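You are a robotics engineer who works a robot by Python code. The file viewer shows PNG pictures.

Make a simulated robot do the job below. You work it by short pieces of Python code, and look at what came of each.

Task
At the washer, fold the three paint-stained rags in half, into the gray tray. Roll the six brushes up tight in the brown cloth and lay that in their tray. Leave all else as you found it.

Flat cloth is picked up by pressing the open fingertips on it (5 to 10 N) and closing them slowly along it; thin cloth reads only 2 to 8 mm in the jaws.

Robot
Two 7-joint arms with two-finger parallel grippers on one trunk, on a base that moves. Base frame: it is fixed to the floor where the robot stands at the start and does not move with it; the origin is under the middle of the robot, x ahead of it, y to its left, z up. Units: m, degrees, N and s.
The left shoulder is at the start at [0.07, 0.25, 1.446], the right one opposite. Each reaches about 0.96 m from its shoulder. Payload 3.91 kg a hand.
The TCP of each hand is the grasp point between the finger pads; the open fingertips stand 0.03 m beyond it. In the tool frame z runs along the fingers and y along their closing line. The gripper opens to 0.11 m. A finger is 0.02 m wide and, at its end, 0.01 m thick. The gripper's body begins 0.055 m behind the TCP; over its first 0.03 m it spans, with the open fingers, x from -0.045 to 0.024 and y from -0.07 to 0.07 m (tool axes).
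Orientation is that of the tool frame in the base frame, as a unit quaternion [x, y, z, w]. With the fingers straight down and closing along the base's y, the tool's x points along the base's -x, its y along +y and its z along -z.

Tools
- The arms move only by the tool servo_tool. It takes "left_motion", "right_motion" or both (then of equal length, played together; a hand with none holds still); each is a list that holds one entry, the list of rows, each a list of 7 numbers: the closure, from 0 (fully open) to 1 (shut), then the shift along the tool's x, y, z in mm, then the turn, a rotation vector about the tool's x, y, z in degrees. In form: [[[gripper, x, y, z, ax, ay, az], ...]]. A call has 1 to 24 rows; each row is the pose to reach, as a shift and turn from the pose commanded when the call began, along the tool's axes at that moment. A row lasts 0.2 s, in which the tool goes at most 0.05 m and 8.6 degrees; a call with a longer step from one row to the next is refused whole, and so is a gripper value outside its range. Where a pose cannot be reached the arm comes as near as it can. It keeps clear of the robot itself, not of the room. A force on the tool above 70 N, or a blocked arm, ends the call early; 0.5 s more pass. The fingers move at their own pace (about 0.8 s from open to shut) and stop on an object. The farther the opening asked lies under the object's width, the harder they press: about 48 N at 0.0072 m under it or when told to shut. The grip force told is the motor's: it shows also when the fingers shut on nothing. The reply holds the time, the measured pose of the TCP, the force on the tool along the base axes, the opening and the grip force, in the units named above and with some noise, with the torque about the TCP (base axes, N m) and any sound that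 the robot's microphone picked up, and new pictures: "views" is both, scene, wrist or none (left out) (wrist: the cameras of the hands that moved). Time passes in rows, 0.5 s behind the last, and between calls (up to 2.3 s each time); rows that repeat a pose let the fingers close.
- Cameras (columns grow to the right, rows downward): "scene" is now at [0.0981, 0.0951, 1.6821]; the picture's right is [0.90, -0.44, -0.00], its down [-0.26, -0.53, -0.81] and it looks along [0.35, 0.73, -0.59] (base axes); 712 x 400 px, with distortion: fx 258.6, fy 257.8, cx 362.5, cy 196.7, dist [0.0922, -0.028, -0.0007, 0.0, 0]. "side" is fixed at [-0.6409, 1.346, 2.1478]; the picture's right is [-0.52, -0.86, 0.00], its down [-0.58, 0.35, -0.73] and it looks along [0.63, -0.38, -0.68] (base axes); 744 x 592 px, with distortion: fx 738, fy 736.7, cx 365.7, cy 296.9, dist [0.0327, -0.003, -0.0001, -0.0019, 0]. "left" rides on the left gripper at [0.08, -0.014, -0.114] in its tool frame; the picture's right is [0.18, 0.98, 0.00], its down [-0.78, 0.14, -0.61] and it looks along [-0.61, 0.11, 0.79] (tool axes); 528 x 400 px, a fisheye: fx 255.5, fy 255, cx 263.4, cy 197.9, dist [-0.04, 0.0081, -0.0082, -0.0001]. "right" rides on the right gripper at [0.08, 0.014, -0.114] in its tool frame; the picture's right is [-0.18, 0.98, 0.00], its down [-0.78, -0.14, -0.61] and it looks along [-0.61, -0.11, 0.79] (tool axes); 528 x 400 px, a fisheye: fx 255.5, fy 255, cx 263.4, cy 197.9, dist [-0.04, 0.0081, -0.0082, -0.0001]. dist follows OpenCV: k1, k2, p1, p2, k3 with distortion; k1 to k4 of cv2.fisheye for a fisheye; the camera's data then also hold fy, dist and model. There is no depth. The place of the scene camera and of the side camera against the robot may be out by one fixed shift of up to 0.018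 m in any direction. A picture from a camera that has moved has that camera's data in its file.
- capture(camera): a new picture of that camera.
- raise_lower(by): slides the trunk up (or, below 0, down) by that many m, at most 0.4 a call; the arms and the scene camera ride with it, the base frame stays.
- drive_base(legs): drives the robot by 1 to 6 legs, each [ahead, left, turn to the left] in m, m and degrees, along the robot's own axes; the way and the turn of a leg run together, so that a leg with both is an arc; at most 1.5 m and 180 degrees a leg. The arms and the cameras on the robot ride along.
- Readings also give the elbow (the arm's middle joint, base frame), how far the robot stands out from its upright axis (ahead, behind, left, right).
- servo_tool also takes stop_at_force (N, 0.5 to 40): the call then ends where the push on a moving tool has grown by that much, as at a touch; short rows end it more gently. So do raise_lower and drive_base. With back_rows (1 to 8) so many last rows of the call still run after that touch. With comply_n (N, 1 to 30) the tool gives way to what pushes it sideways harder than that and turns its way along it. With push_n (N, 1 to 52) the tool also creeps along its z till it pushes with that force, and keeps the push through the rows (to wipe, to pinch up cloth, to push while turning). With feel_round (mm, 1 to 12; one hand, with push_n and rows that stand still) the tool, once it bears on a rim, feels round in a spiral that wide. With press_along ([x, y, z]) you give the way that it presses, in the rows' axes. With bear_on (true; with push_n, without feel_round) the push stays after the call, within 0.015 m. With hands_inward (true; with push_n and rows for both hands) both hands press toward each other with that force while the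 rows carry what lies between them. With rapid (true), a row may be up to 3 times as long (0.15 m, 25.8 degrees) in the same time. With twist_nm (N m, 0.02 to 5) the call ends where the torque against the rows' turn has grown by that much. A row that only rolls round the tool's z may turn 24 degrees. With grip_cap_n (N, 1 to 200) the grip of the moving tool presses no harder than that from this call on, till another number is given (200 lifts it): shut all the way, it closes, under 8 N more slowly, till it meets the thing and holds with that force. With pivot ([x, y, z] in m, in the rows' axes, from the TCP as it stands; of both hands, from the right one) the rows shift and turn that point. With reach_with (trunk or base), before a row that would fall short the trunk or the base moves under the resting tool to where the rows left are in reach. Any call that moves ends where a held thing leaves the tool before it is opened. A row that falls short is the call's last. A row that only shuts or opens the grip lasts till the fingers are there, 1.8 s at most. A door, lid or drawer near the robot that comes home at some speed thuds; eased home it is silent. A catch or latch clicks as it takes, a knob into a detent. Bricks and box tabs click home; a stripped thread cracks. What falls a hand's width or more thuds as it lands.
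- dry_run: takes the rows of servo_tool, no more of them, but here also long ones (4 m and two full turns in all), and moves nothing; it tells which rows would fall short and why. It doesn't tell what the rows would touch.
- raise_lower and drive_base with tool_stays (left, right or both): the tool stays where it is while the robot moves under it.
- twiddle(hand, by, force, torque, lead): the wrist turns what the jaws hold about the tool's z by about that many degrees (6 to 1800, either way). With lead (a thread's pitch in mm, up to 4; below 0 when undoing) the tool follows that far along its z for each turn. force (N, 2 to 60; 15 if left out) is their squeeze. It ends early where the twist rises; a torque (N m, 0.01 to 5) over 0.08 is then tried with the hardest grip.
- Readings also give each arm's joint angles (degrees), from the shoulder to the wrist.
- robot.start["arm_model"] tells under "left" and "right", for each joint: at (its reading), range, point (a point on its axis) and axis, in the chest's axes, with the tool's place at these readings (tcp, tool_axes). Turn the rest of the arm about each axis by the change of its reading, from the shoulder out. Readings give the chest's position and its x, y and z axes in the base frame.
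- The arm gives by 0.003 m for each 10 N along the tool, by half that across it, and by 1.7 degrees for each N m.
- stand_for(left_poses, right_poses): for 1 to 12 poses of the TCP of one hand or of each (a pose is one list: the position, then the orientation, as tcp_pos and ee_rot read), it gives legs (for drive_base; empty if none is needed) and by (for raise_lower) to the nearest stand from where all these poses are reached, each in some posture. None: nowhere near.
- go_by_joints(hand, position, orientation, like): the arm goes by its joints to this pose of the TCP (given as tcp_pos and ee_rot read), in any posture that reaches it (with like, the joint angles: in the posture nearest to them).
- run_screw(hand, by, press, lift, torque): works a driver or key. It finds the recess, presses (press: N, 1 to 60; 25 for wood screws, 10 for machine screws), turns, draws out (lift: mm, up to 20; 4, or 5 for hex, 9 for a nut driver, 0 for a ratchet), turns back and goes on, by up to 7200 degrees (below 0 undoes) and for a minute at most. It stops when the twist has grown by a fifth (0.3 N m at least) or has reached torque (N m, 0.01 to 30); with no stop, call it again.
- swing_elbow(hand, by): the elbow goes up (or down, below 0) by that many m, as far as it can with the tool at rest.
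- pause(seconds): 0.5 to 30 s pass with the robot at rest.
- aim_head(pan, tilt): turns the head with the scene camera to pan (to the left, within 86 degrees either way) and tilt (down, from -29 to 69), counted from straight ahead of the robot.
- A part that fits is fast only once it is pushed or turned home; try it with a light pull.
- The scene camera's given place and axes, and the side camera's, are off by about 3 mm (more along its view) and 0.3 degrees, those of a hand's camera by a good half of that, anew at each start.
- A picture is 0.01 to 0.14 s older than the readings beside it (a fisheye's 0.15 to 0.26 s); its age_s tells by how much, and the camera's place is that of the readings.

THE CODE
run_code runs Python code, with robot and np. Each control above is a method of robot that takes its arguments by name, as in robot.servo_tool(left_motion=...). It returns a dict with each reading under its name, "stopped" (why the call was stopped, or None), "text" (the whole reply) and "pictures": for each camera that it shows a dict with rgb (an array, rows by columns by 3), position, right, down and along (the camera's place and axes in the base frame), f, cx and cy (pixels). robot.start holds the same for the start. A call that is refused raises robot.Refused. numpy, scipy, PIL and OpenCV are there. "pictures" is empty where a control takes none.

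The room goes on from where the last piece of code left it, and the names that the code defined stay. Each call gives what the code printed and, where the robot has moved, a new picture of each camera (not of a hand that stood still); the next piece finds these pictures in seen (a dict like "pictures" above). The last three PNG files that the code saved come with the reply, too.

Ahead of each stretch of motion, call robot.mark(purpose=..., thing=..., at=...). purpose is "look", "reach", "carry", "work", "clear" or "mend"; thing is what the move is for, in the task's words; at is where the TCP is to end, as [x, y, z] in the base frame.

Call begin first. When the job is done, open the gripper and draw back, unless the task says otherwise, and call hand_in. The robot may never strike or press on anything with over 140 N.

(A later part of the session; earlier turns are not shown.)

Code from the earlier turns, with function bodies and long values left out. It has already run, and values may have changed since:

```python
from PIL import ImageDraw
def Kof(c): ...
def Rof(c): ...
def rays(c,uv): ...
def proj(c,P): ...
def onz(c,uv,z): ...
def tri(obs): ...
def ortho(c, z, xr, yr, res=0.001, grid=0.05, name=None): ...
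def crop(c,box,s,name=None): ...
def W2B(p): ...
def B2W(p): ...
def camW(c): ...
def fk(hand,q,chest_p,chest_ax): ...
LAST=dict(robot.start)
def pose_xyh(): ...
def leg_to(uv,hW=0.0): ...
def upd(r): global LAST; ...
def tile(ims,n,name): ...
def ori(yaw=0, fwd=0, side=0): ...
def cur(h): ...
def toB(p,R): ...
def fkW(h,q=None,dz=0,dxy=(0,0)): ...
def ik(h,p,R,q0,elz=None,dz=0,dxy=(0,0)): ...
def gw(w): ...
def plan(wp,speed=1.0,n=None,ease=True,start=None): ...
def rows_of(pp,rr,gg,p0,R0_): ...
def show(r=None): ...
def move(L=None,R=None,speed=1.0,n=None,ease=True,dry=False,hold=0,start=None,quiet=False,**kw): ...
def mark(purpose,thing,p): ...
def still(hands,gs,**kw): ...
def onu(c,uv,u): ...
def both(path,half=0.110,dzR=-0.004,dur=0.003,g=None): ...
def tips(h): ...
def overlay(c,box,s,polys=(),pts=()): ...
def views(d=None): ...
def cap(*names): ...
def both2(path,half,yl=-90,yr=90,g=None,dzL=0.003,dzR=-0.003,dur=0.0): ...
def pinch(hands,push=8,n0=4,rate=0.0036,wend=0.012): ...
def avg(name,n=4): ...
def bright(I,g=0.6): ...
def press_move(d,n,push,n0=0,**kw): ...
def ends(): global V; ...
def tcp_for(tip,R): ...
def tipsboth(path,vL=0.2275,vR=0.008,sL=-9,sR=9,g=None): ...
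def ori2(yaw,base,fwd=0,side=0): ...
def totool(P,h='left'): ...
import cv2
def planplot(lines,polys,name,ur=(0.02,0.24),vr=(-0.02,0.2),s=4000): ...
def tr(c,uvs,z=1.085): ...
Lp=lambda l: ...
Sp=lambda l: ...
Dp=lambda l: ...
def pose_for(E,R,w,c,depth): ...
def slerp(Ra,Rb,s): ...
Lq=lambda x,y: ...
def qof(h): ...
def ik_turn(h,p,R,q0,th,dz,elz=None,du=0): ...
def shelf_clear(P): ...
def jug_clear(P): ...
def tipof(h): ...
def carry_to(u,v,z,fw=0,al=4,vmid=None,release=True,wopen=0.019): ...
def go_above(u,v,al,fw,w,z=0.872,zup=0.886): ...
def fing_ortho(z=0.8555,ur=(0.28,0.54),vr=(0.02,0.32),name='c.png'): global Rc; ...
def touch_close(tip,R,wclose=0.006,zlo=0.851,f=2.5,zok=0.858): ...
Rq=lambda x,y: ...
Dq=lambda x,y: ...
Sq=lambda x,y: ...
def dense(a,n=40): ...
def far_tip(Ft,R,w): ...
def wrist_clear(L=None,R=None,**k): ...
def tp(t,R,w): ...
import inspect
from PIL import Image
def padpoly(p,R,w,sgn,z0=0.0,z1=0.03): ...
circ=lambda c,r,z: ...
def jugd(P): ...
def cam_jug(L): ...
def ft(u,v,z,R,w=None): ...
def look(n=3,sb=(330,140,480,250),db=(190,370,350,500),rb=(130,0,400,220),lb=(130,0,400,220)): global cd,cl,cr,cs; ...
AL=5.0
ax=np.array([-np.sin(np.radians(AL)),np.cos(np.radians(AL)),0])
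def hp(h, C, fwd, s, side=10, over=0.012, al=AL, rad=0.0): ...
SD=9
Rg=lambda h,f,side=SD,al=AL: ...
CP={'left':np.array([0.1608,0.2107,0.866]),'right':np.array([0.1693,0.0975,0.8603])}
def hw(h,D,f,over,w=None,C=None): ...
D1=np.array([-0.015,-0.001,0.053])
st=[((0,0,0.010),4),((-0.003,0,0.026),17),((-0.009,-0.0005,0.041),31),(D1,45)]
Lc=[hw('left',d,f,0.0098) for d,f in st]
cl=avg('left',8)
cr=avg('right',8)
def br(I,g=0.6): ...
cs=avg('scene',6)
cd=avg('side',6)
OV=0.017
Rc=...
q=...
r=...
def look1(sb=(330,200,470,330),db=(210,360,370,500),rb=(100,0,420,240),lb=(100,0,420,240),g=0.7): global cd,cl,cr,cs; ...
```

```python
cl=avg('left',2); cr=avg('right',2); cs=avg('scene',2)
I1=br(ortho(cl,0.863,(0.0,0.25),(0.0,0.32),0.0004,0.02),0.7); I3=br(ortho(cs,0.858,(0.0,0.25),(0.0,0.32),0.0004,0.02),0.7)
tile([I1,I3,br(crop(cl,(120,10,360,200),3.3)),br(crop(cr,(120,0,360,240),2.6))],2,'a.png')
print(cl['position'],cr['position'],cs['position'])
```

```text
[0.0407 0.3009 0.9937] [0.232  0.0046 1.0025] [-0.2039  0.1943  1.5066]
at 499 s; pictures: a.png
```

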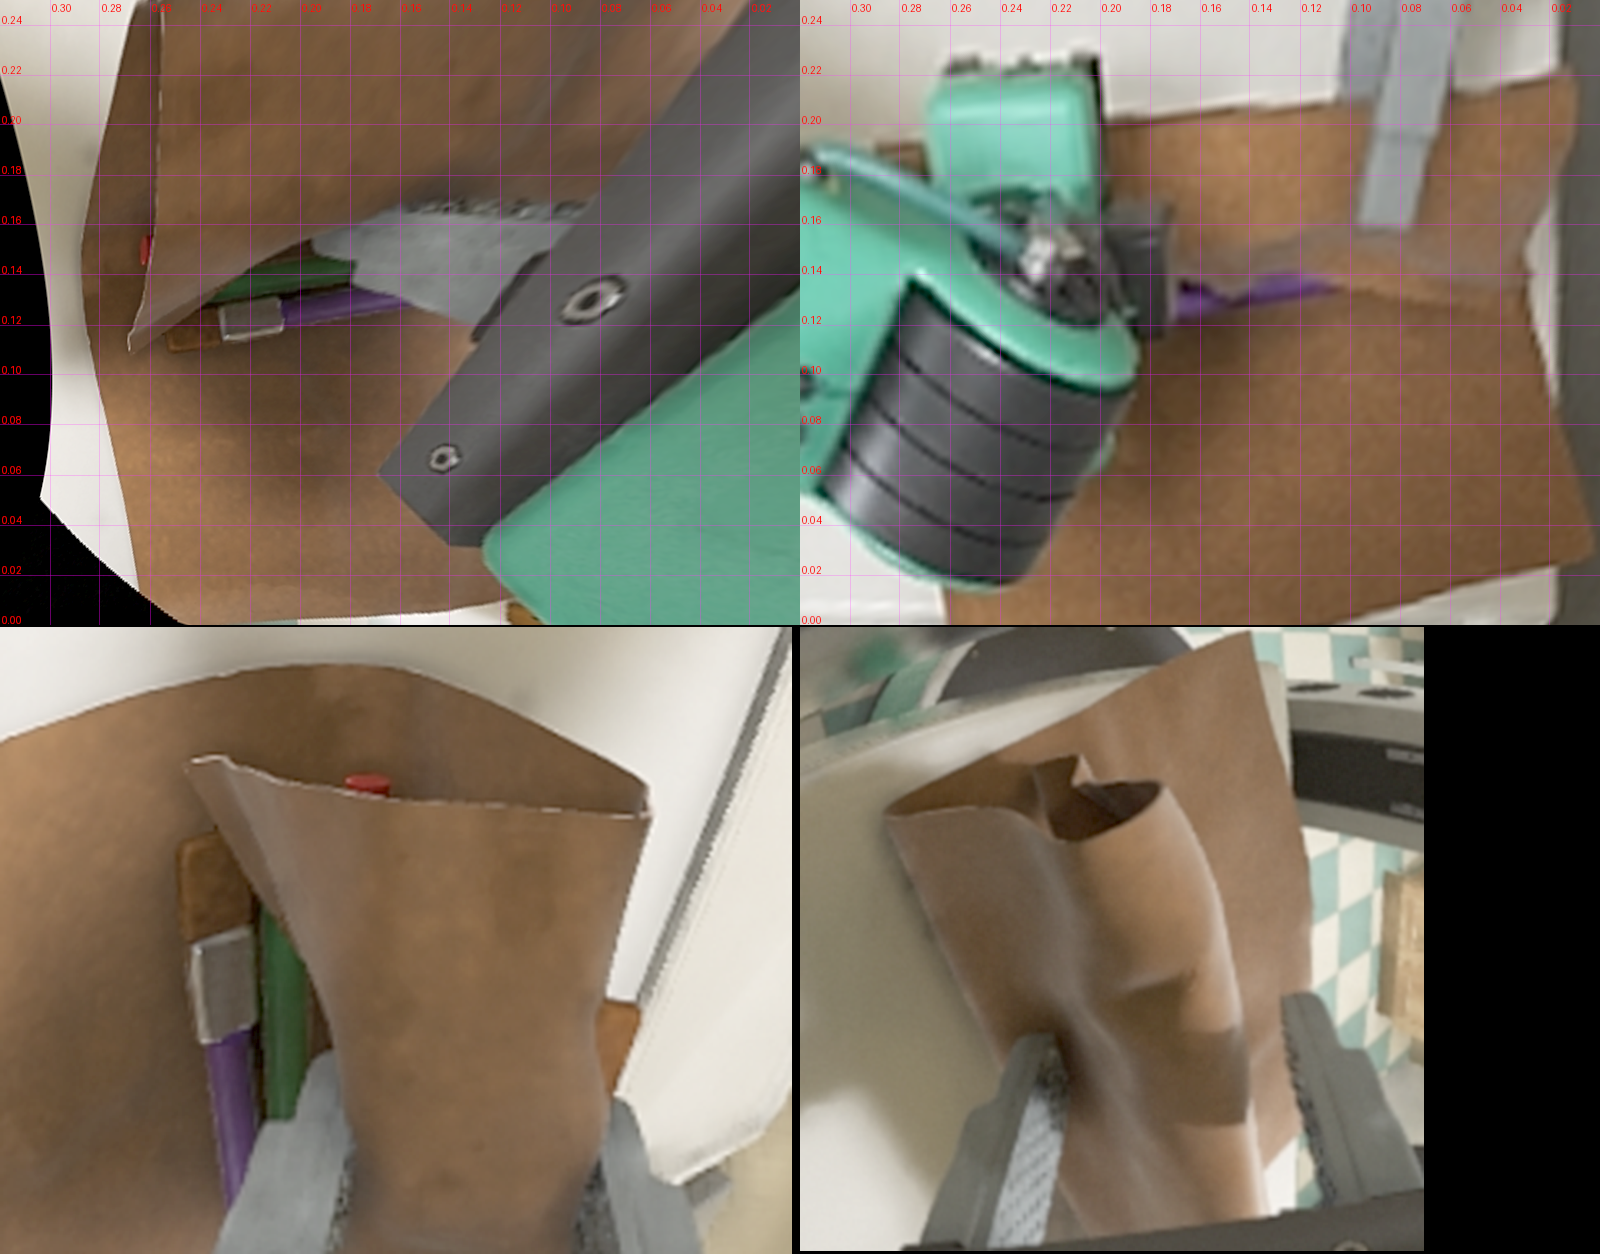

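```python
up45=np.array([-0.707*np.cos(np.radians(AL)),-0.707*np.sin(np.radians(AL)),0.707])
D2=D1+np.array([0,0,-0.014])
KR=CP['right']+D2+0.006*up45+ax*0.004   # core centre at right pad
KL=CP['left']+D2+0.006*up45
print(KR,KL)
Z3=(0,0,0)
Rc=[hw('right',(0,0,0.007),-45,0.018,0.036,C=KR-0.002*up45),hw('right',Z3,-45,0.019,0.0,C=KR)]
Lc=[hw('left',(D1+D2)/2,45,0.0098),hw('left',D2,45,0.0098)]
mark('mend','brushes in the brown cloth',Rc[-1][0])
r=move(L=Lc,R=Rc,n=5,ease=False,hold=4,grip_cap_n=16)
look1()
```

```text
[0.1497 0.1001 0.9035] [0.1416 0.2093 0.9092]
L [0.1318 0.2119 0.9186] z [ 0.71 -0.1  -0.7 ] y [0.71 0.06 0.71] F [ 0.5  0.9 -1.2] w 0.0391 gf 13.8 q [  82   13 -124  117   18  -75   33] el [0.05 0.55 1.23]
R [0.1579 0.0987 0.9109] z [-0.71  0.1  -0.7 ] y [-0.7  -0.06  0.71] F [-0.3  0.1  0. ] w 0.022 gf 0.4 q [ 65  31 -88  80 112 -96 -35] el [ 0.09 -0.22  1.14]
t 501.0 chest z 1.2907 stopped None ["left joints allow a turn about the tool's z of: [230.0, -240.0]", "right joints allow a turn about the tool's z of: [230.0, -140.0]", 'stops so far: 1']
at 501 s; pictures: scene, right, left, side, a.png
```

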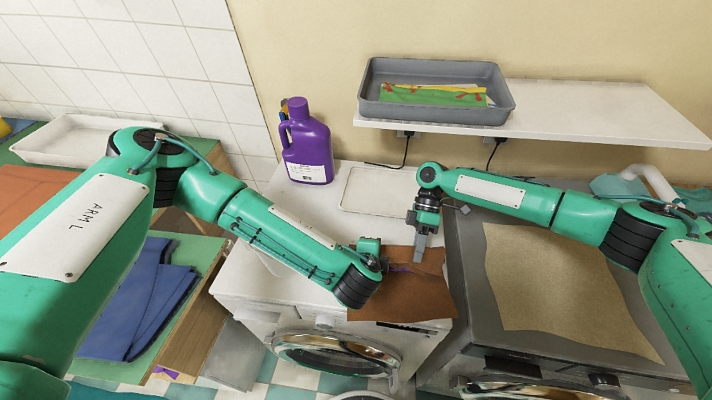

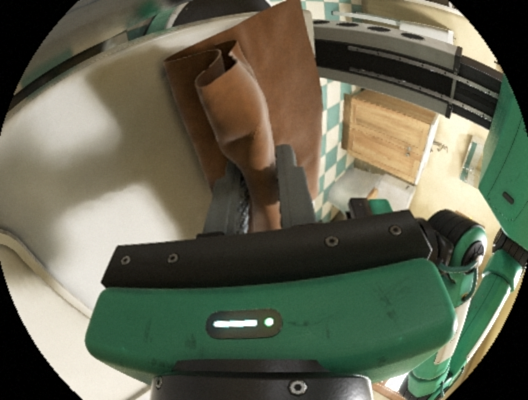

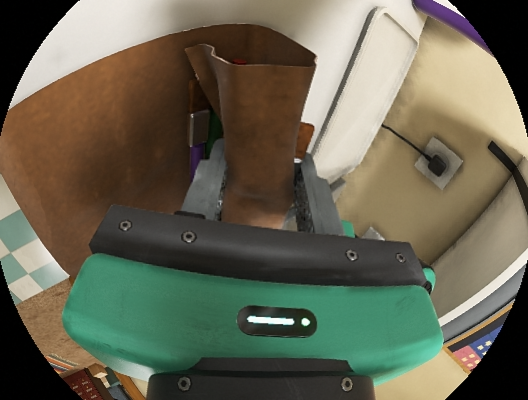

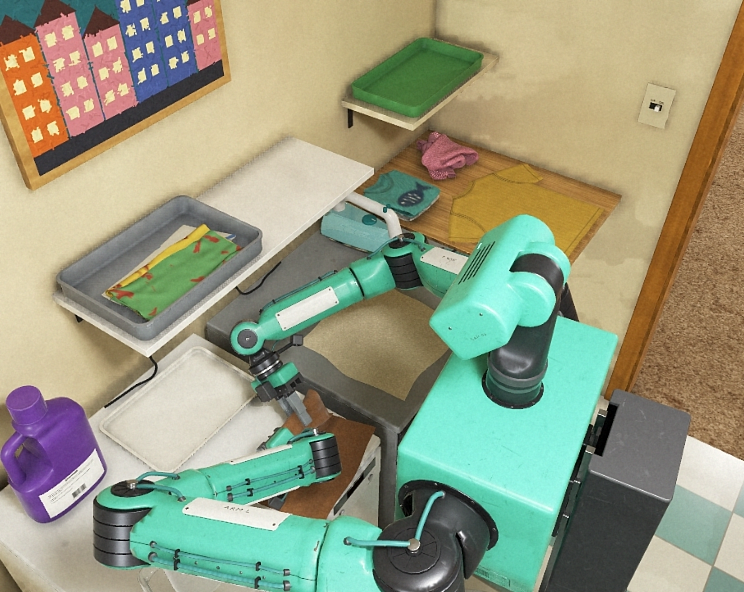

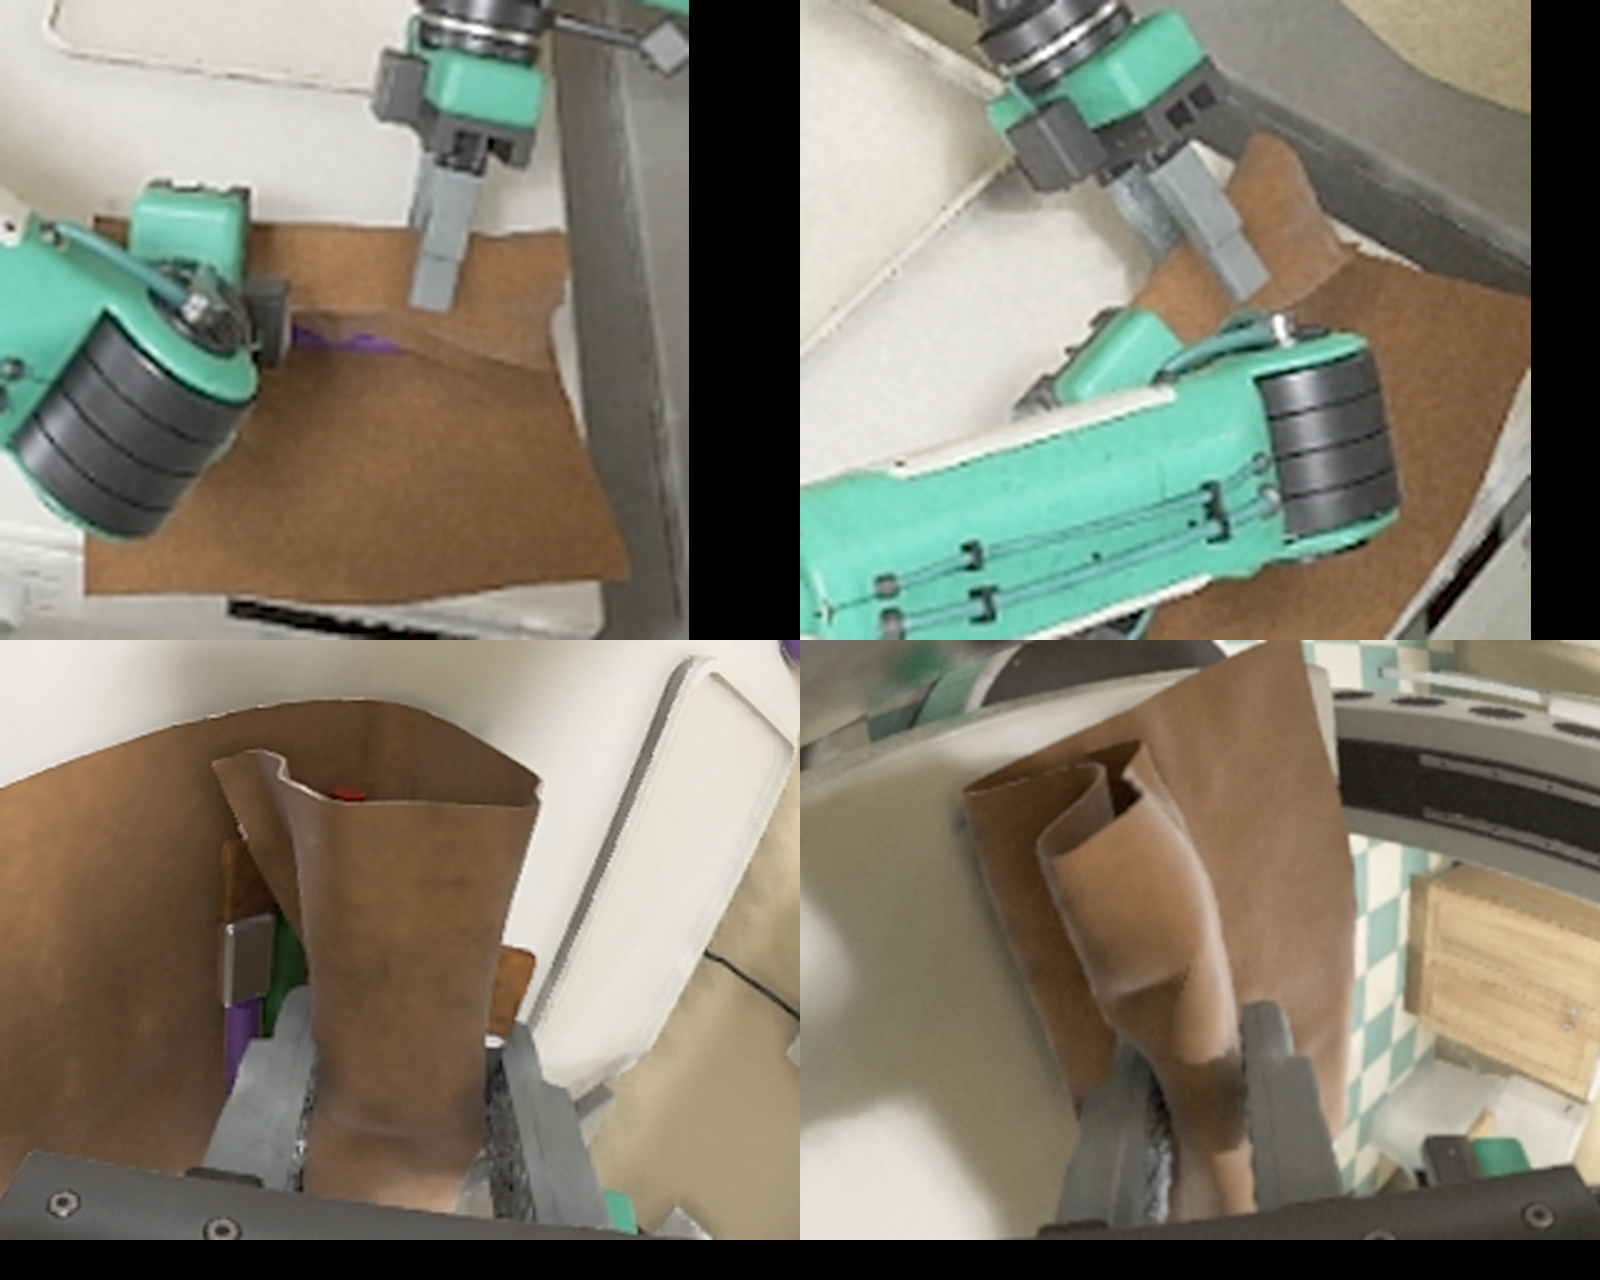

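```python
r=upd(robot.pause(seconds=1.0)); show(r)
look1()
```

```text
L [0.1321 0.2118 0.9183] z [ 0.71 -0.1  -0.7 ] y [0.7  0.06 0.71] F [ 1.7  1.  -2.3] w 0.0391 gf 13.4 q [  82   14 -124  117   18  -75   33] el [0.05 0.55 1.23]
R [0.1573 0.0987 0.9114] z [-0.71  0.09 -0.69] y [-0.7  -0.07  0.71] F [-1.4 -0.   0.7] w 0.0145 gf 12.5 q [ 65  31 -88  80 112 -96 -36] el [ 0.09 -0.22  1.14]
t 502.5 chest z 1.2907 stopped None ['stops so far: 1']
at 502 s; pictures: scene, side, a.png
```

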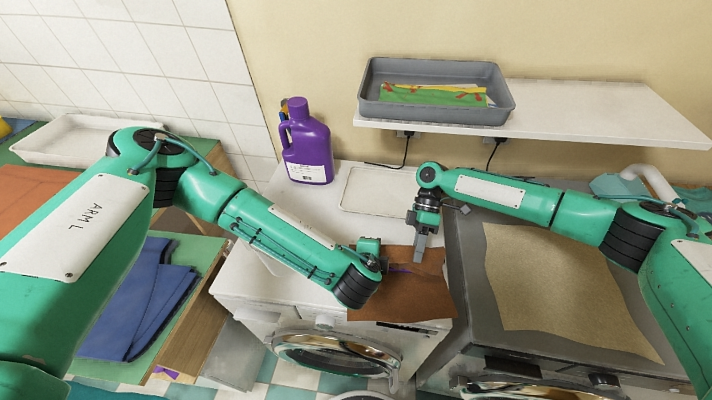

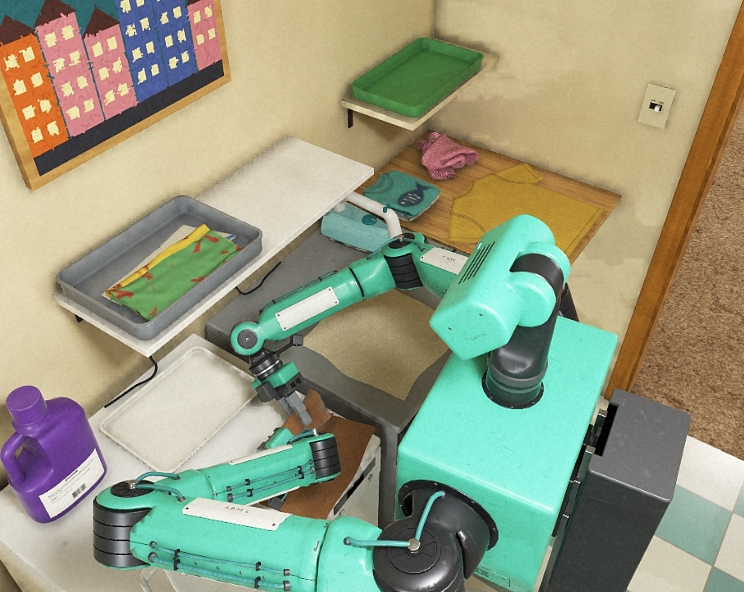

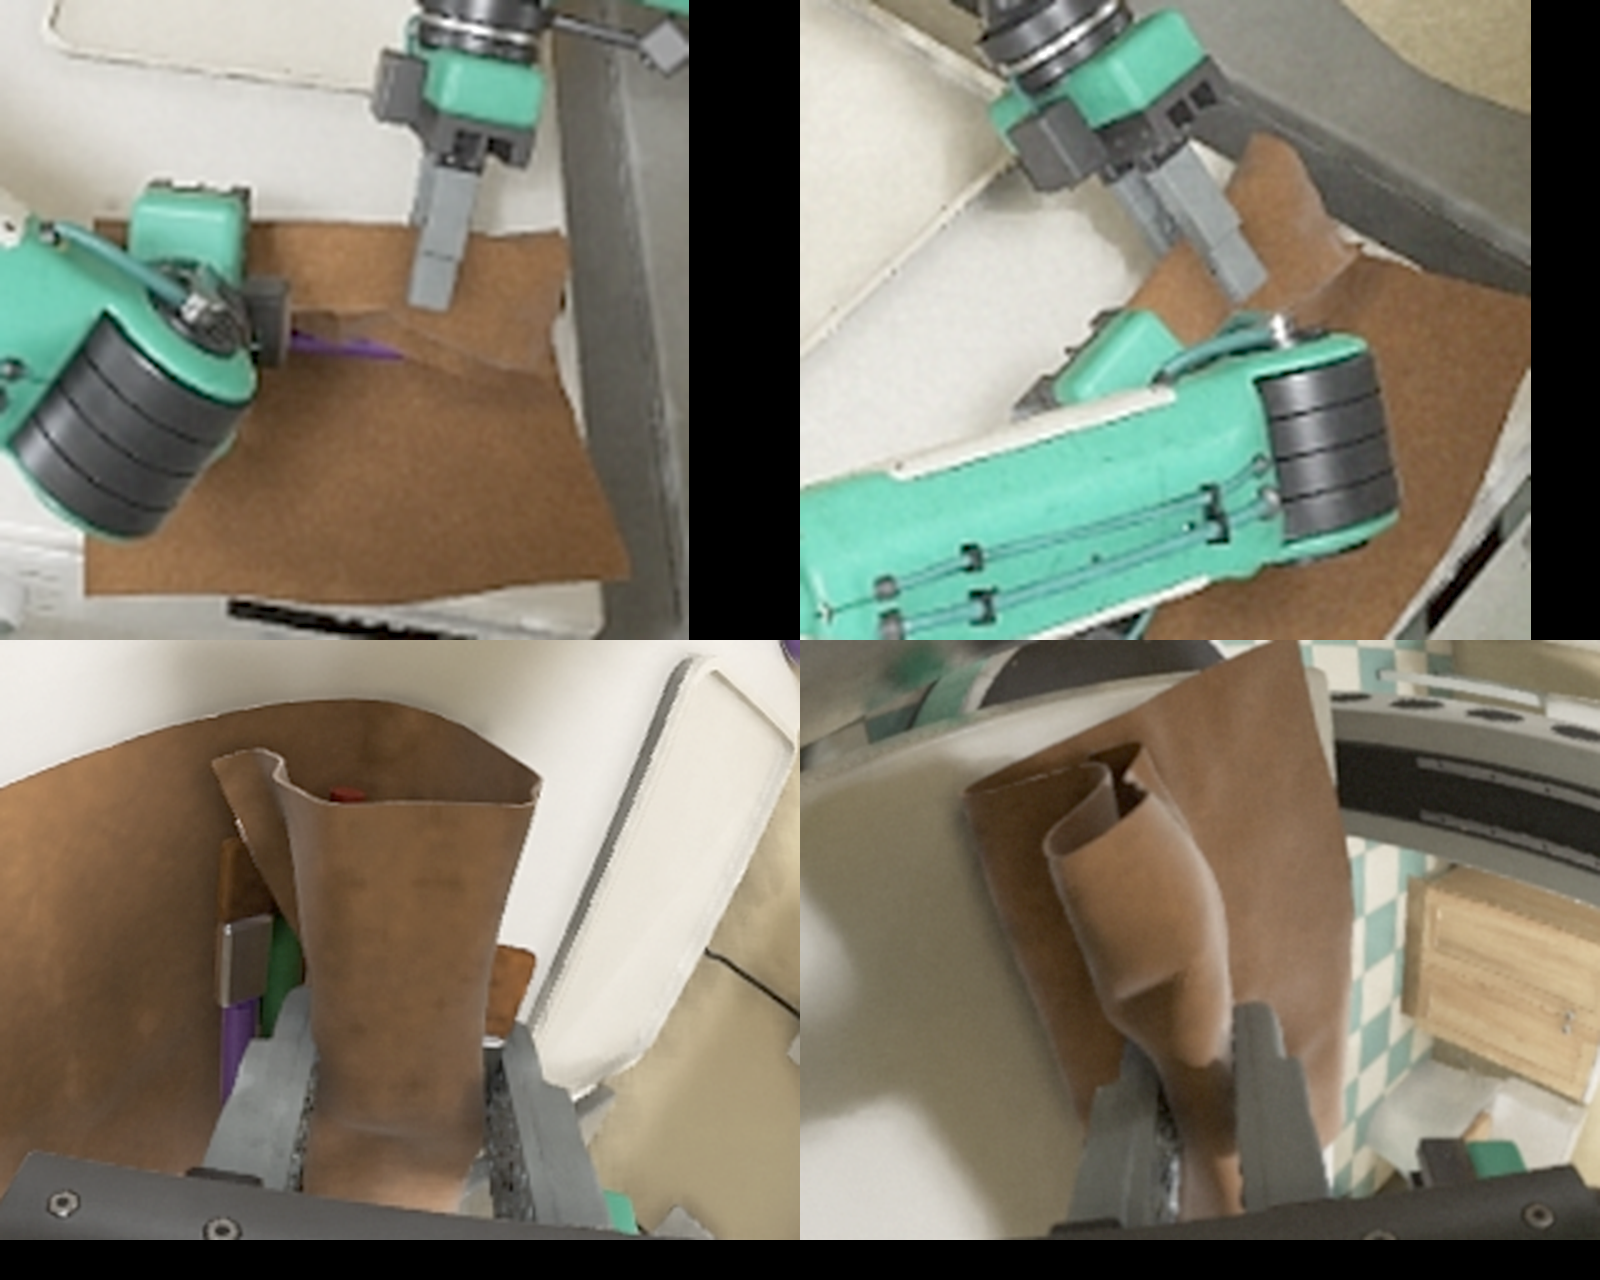

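```python
def section(c,v0,ur=(0.06,0.26),zr=(0.83,0.97),res=0.00025,slope=0.088,u0=0.15,g=0.7):
    U,Zz=np.meshgrid(np.arange(ur[0],ur[1],res),np.arange(zr[1],zr[0],-res))
    P=np.c_[U.ravel(),(v0+slope*(U-u0)).ravel(),Zz.ravel()]
    uv=proj(c,P).astype(np.float32)
    im=cv2.remap(c['rgb'].astype(np.uint8),uv[:,0].reshape(U.shape),uv[:,1].reshape(U.shape),cv2.INTER_CUBIC)
    I=br(Image.fromarray(im),g); D=ImageDraw.Draw(I)
    for u in np.arange(np.ceil(ur[0]/0.02)*0.02,ur[1],0.02):
        x=(u-ur[0])/res; D.line([(x,0),(x,I.height)],fill=(255,0,255)); D.text((x+2,2),f'{u:.2f}',fill=(255,0,0))
    for z in np.arange(np.ceil(zr[0]/0.02)*0.02,zr[1],0.02):
        y=(zr[1]-z)/res; D.line([(0,y),(I.width,y)],fill=(255,0,255)); D.text((2,y+2),f'{z:.2f}',fill=(255,0,0))
    return I
import cv2
tile([section(cl,0.281),section(cr,0.031)],2,'a.png')
```

```text
at 502 s; pictures: a.png
```

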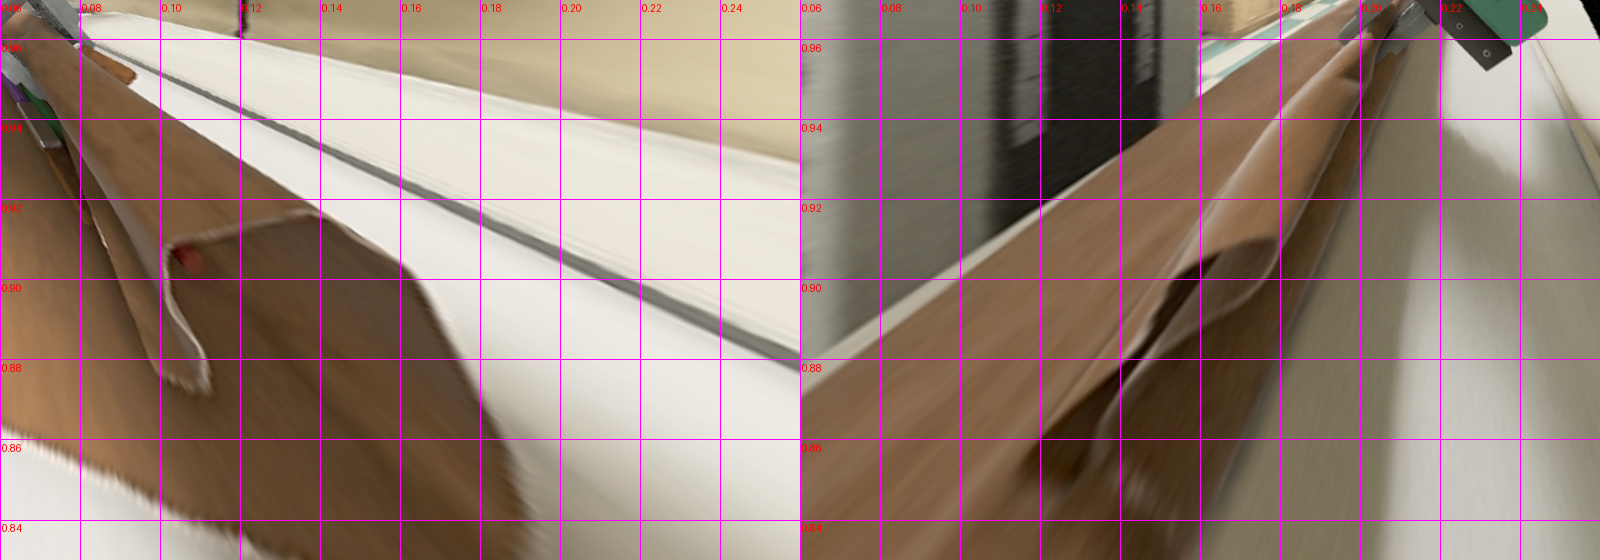

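```python
KR2=KR+np.array([0,0,-0.004]); KL2=KL+np.array([0,0,-0.004])-ax*0.011
fs=[-30,-15,0,15,30,45]
Rc=[hw('right',Z3,f,0.019,C=KR+(KR2-KR)*(i+1)/6) for i,f in enumerate(fs)]
ovs=[0.006,0.005,0.005,0.005,0.005,0.006]; ws=[0.066,0.070,0.070,0.070,0.066,0.058]
Lc=[hw('left',Z3,-f,o,w,C=KL+(KL2-KL)*min(1,(i+1)/4)) for i,(f,o,w) in enumerate(zip(fs,ovs,ws))]
L0=[hw('left',D2,45,0.0098,0.053)]
print(wrist_clear(L=Lc,R=Rc)['left'].min(), cam_jug(Lc).min())
r=move(L=Lc,R=Rc,dry=True,speed=0.8)
if 'every row' in r['text']:
    mark('mend','brushes in the brown cloth',Rc[-1][0])
    move(L=L0,n=2,ease=False,quiet=True)
    r=move(L=Lc,R=Rc,speed=0.8)
    print(shelf_clear(fkW('left')[0]),jug_clear(fkW('left')[0]))
look1()
```

```text
0.102 0.048
16 rows: every row is in reach
L [0.1589 0.2043 0.9214] z [-0.68 -0.21 -0.7 ] y [ 0.71  0.06 -0.7 ] F [ 0.9 -1.1 -0.8] w 0.0574 gf 0.5 q [  75    7 -103   64  124  -90  -37] el [0.05 0.51 1.19]
R [0.143 0.098 0.907] z [ 0.68  0.22 -0.7 ] y [-0.7  -0.06 -0.71] F [-0.9 -0.  -0.7] w 0.0139 gf 14.3 q [  57   45 -100  126    4  -73    9] el [ 0.03 -0.3   1.13]
t 508.4 chest z 1.2904 stopped None ["left joints allow a turn about the tool's z of: [140.0, -220.0]", "right joints allow a turn about the tool's z of: [260.0, -220.0]", 'stops so far: 1']
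0.105 0.119
at 508 s; pictures: scene, right, left, side, a.png
```

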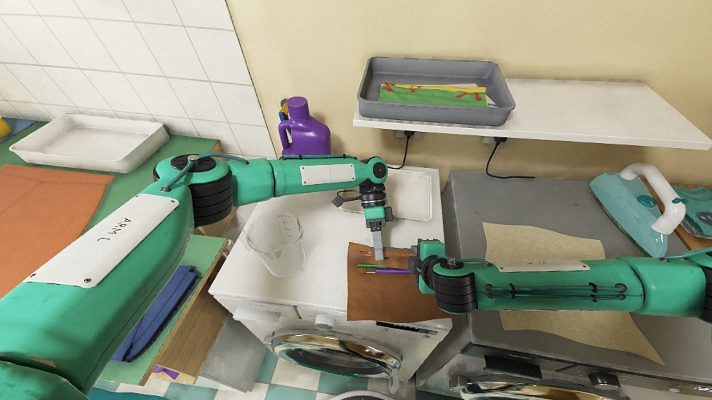

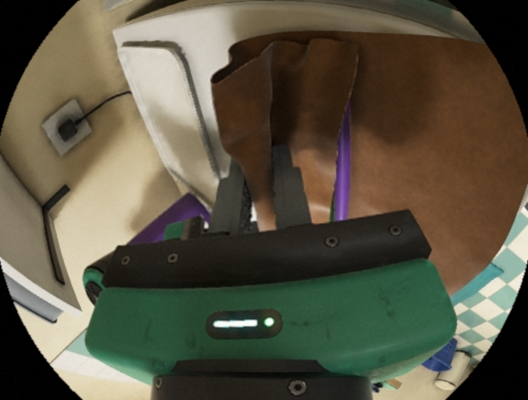

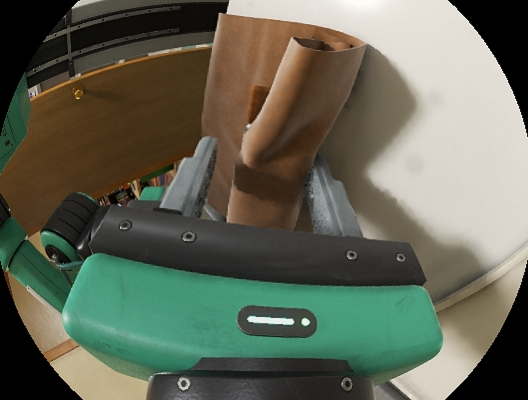

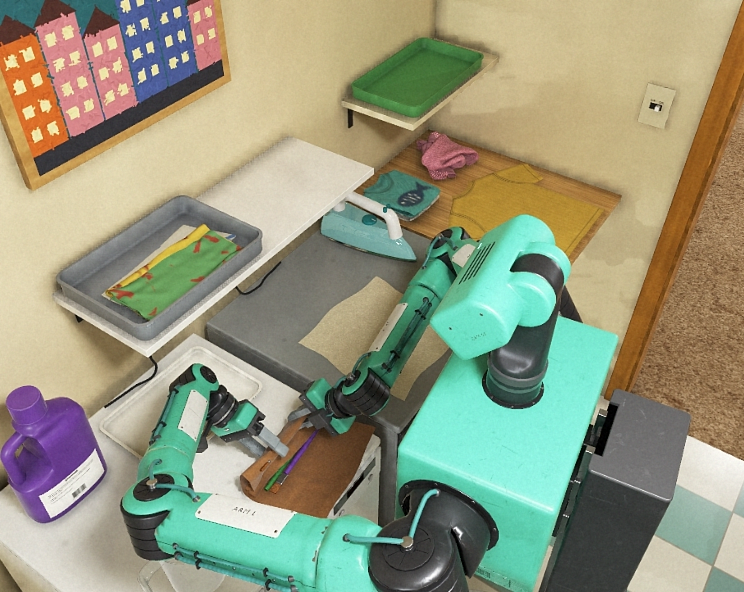

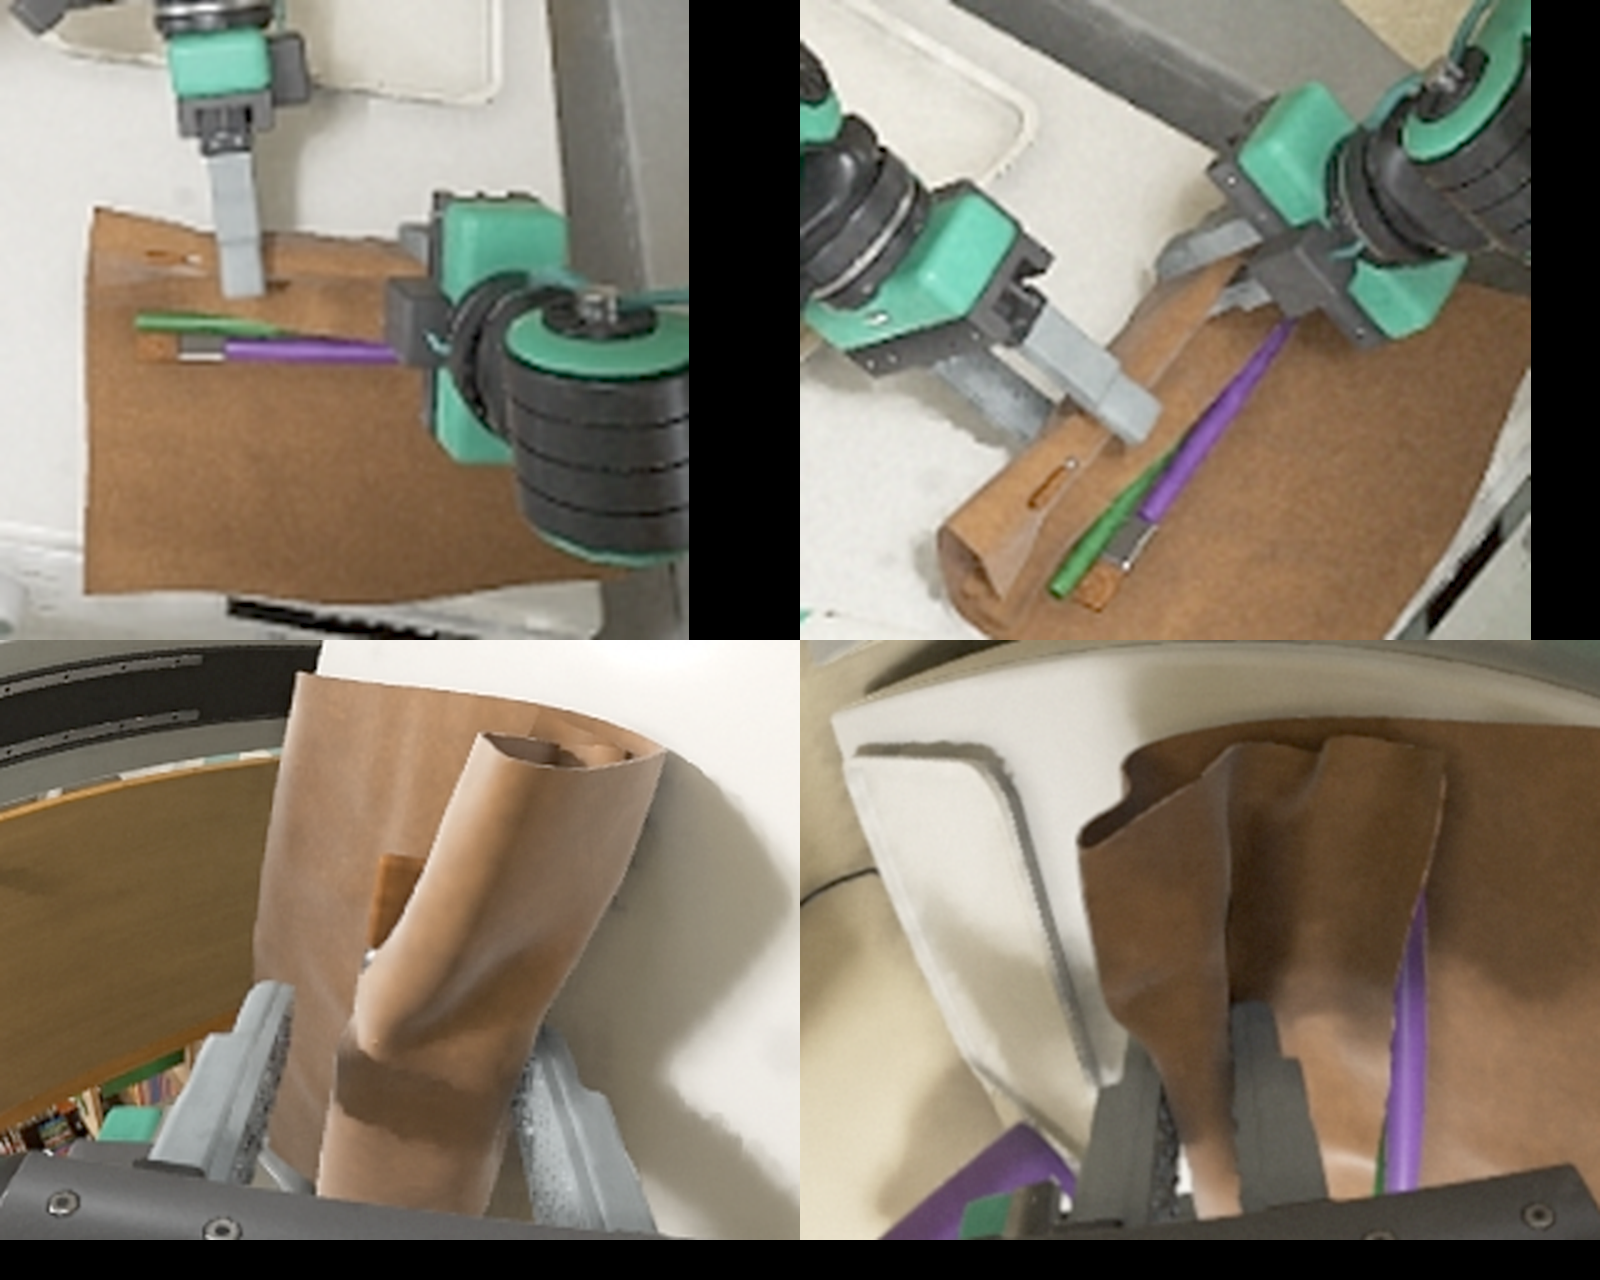

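```python
print(tri([(cs,(369.8,252.4)),(cd,(269.1,461.3)),(cl,(247.2,127.2))]))
print(tri([(cs,(369.8,252.4)),(cl,(247.2,127.2))]))
print(KL2,KR2)
cs=avg('scene',3); cd=avg('side',3)
tile([br(ortho(cs,0.858,(0.0,0.22),(0.0,0.32),0.0004,0.02),0.8),br(ortho(cd,0.858,(0.0,0.22),(0.0,0.32),0.0004,0.02),0.8),br(crop(cl,(200,20,400,200),3.3),0.9),br(crop(cd,(230,410,330,505),6.5),0.8)],2,'a.png')
```

```text
(array([0.1318, 0.2241, 0.9157]), [0.0022, 0.002, 0.0012])
(array([0.1308, 0.2229, 0.9156]), [0.0013, 0.0013])
[0.1425 0.1984 0.9052] [0.1497 0.1001 0.8995]
at 508 s; pictures: a.png
```

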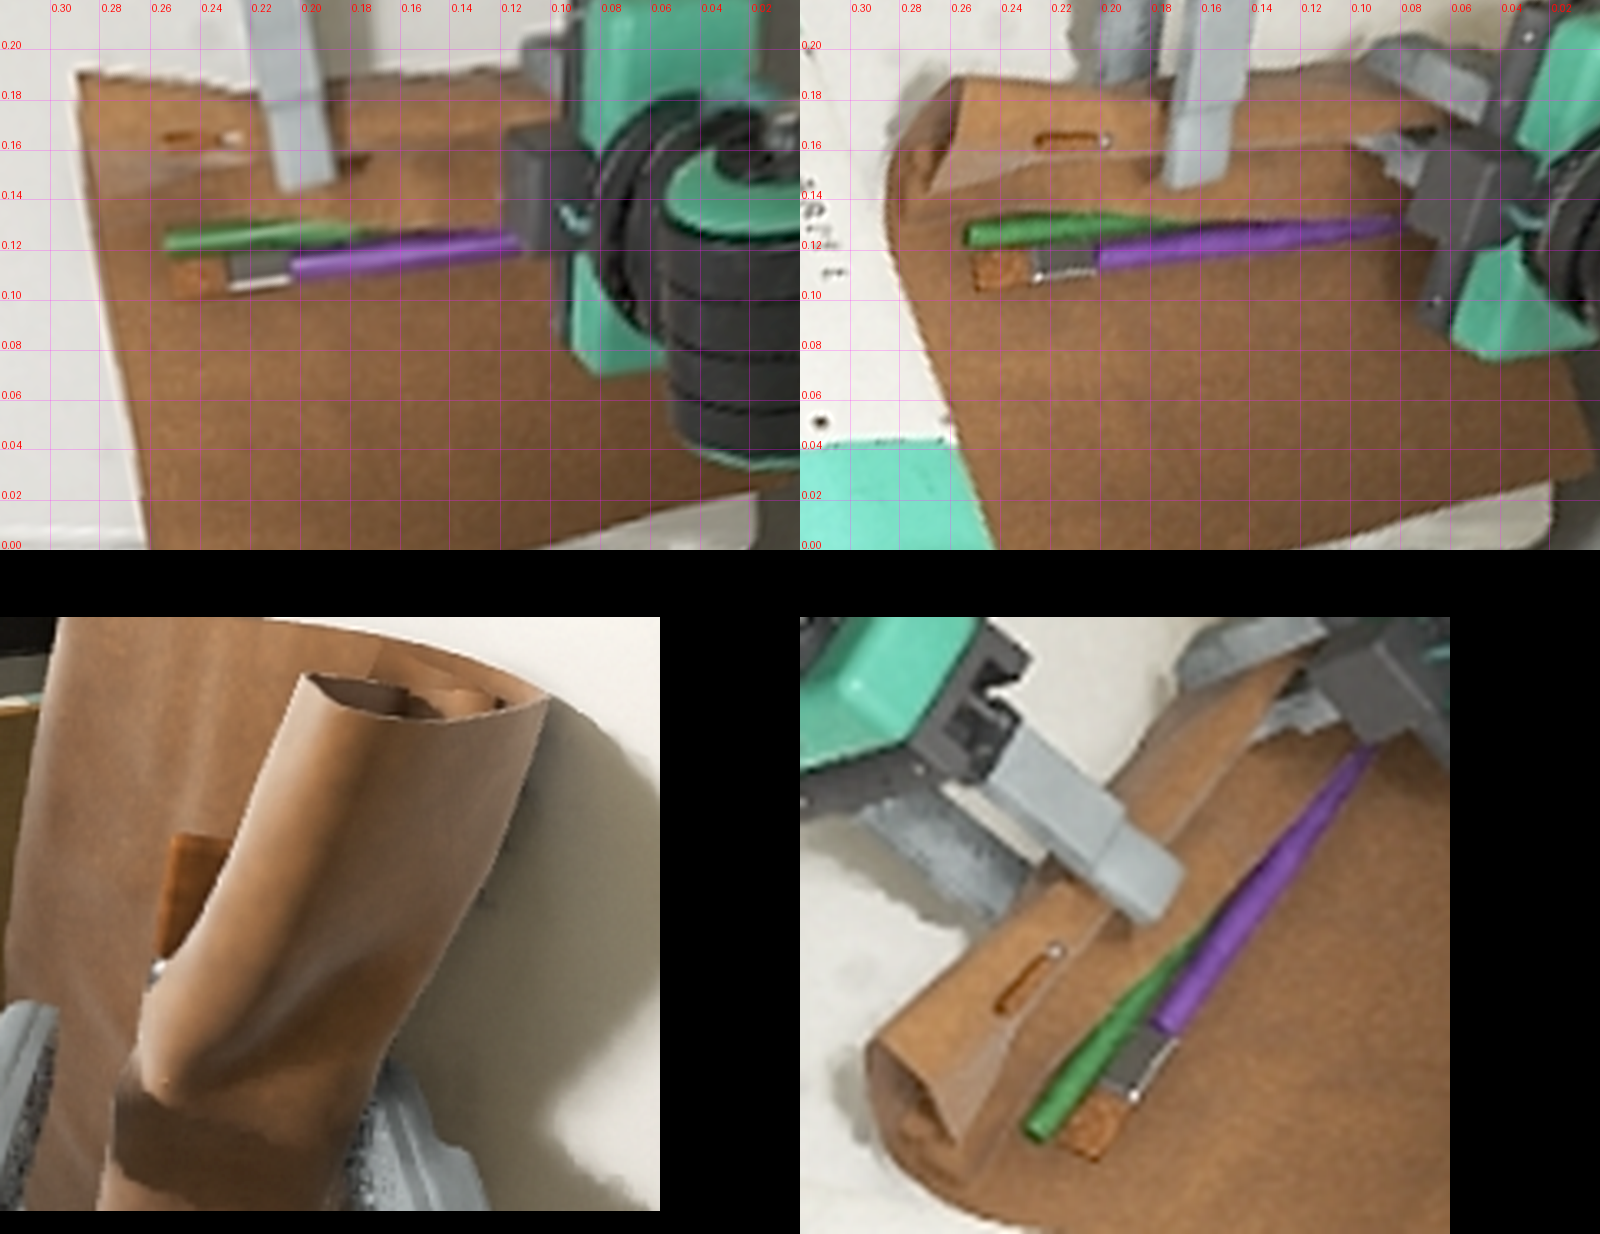

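```python
mark('mend','brushes in the brown cloth',cur('left')[0])
r=move(L=[hw('left',Z3,-45,0.0065,0.046,C=KL2),hw('left',Z3,-45,0.0065,0.0,C=KL2)],n=3,ease=False,hold=5,grip_cap_n=16)
if LAST['left_grip_force']<8:
    r=upd(robot.pause(seconds=0.6)); show(r)
look1()
```

```text
L [0.1581 0.2036 0.921 ] z [-0.68 -0.22 -0.7 ] y [ 0.7   0.07 -0.71] F [ 1.8 -0.3 -0.5] w 0.04 gf 13.4 q [  76    7 -104   64  126  -89  -37] el [0.05 0.51 1.19]
R [0.1424 0.0978 0.9073] z [ 0.68  0.22 -0.7 ] y [-0.7  -0.06 -0.71] F [-1.7 -1.1  0.5] w 0.0139 gf 14.4 q [  57   45 -100  126    3  -74    9] el [ 0.03 -0.3   1.13]
t 511.1 chest z 1.2906 stopped None ["left joints allow a turn about the tool's z of: [140.0, -220.0]", 'stops so far: 1']
at 512 s; pictures: scene, left, side, a.png
```

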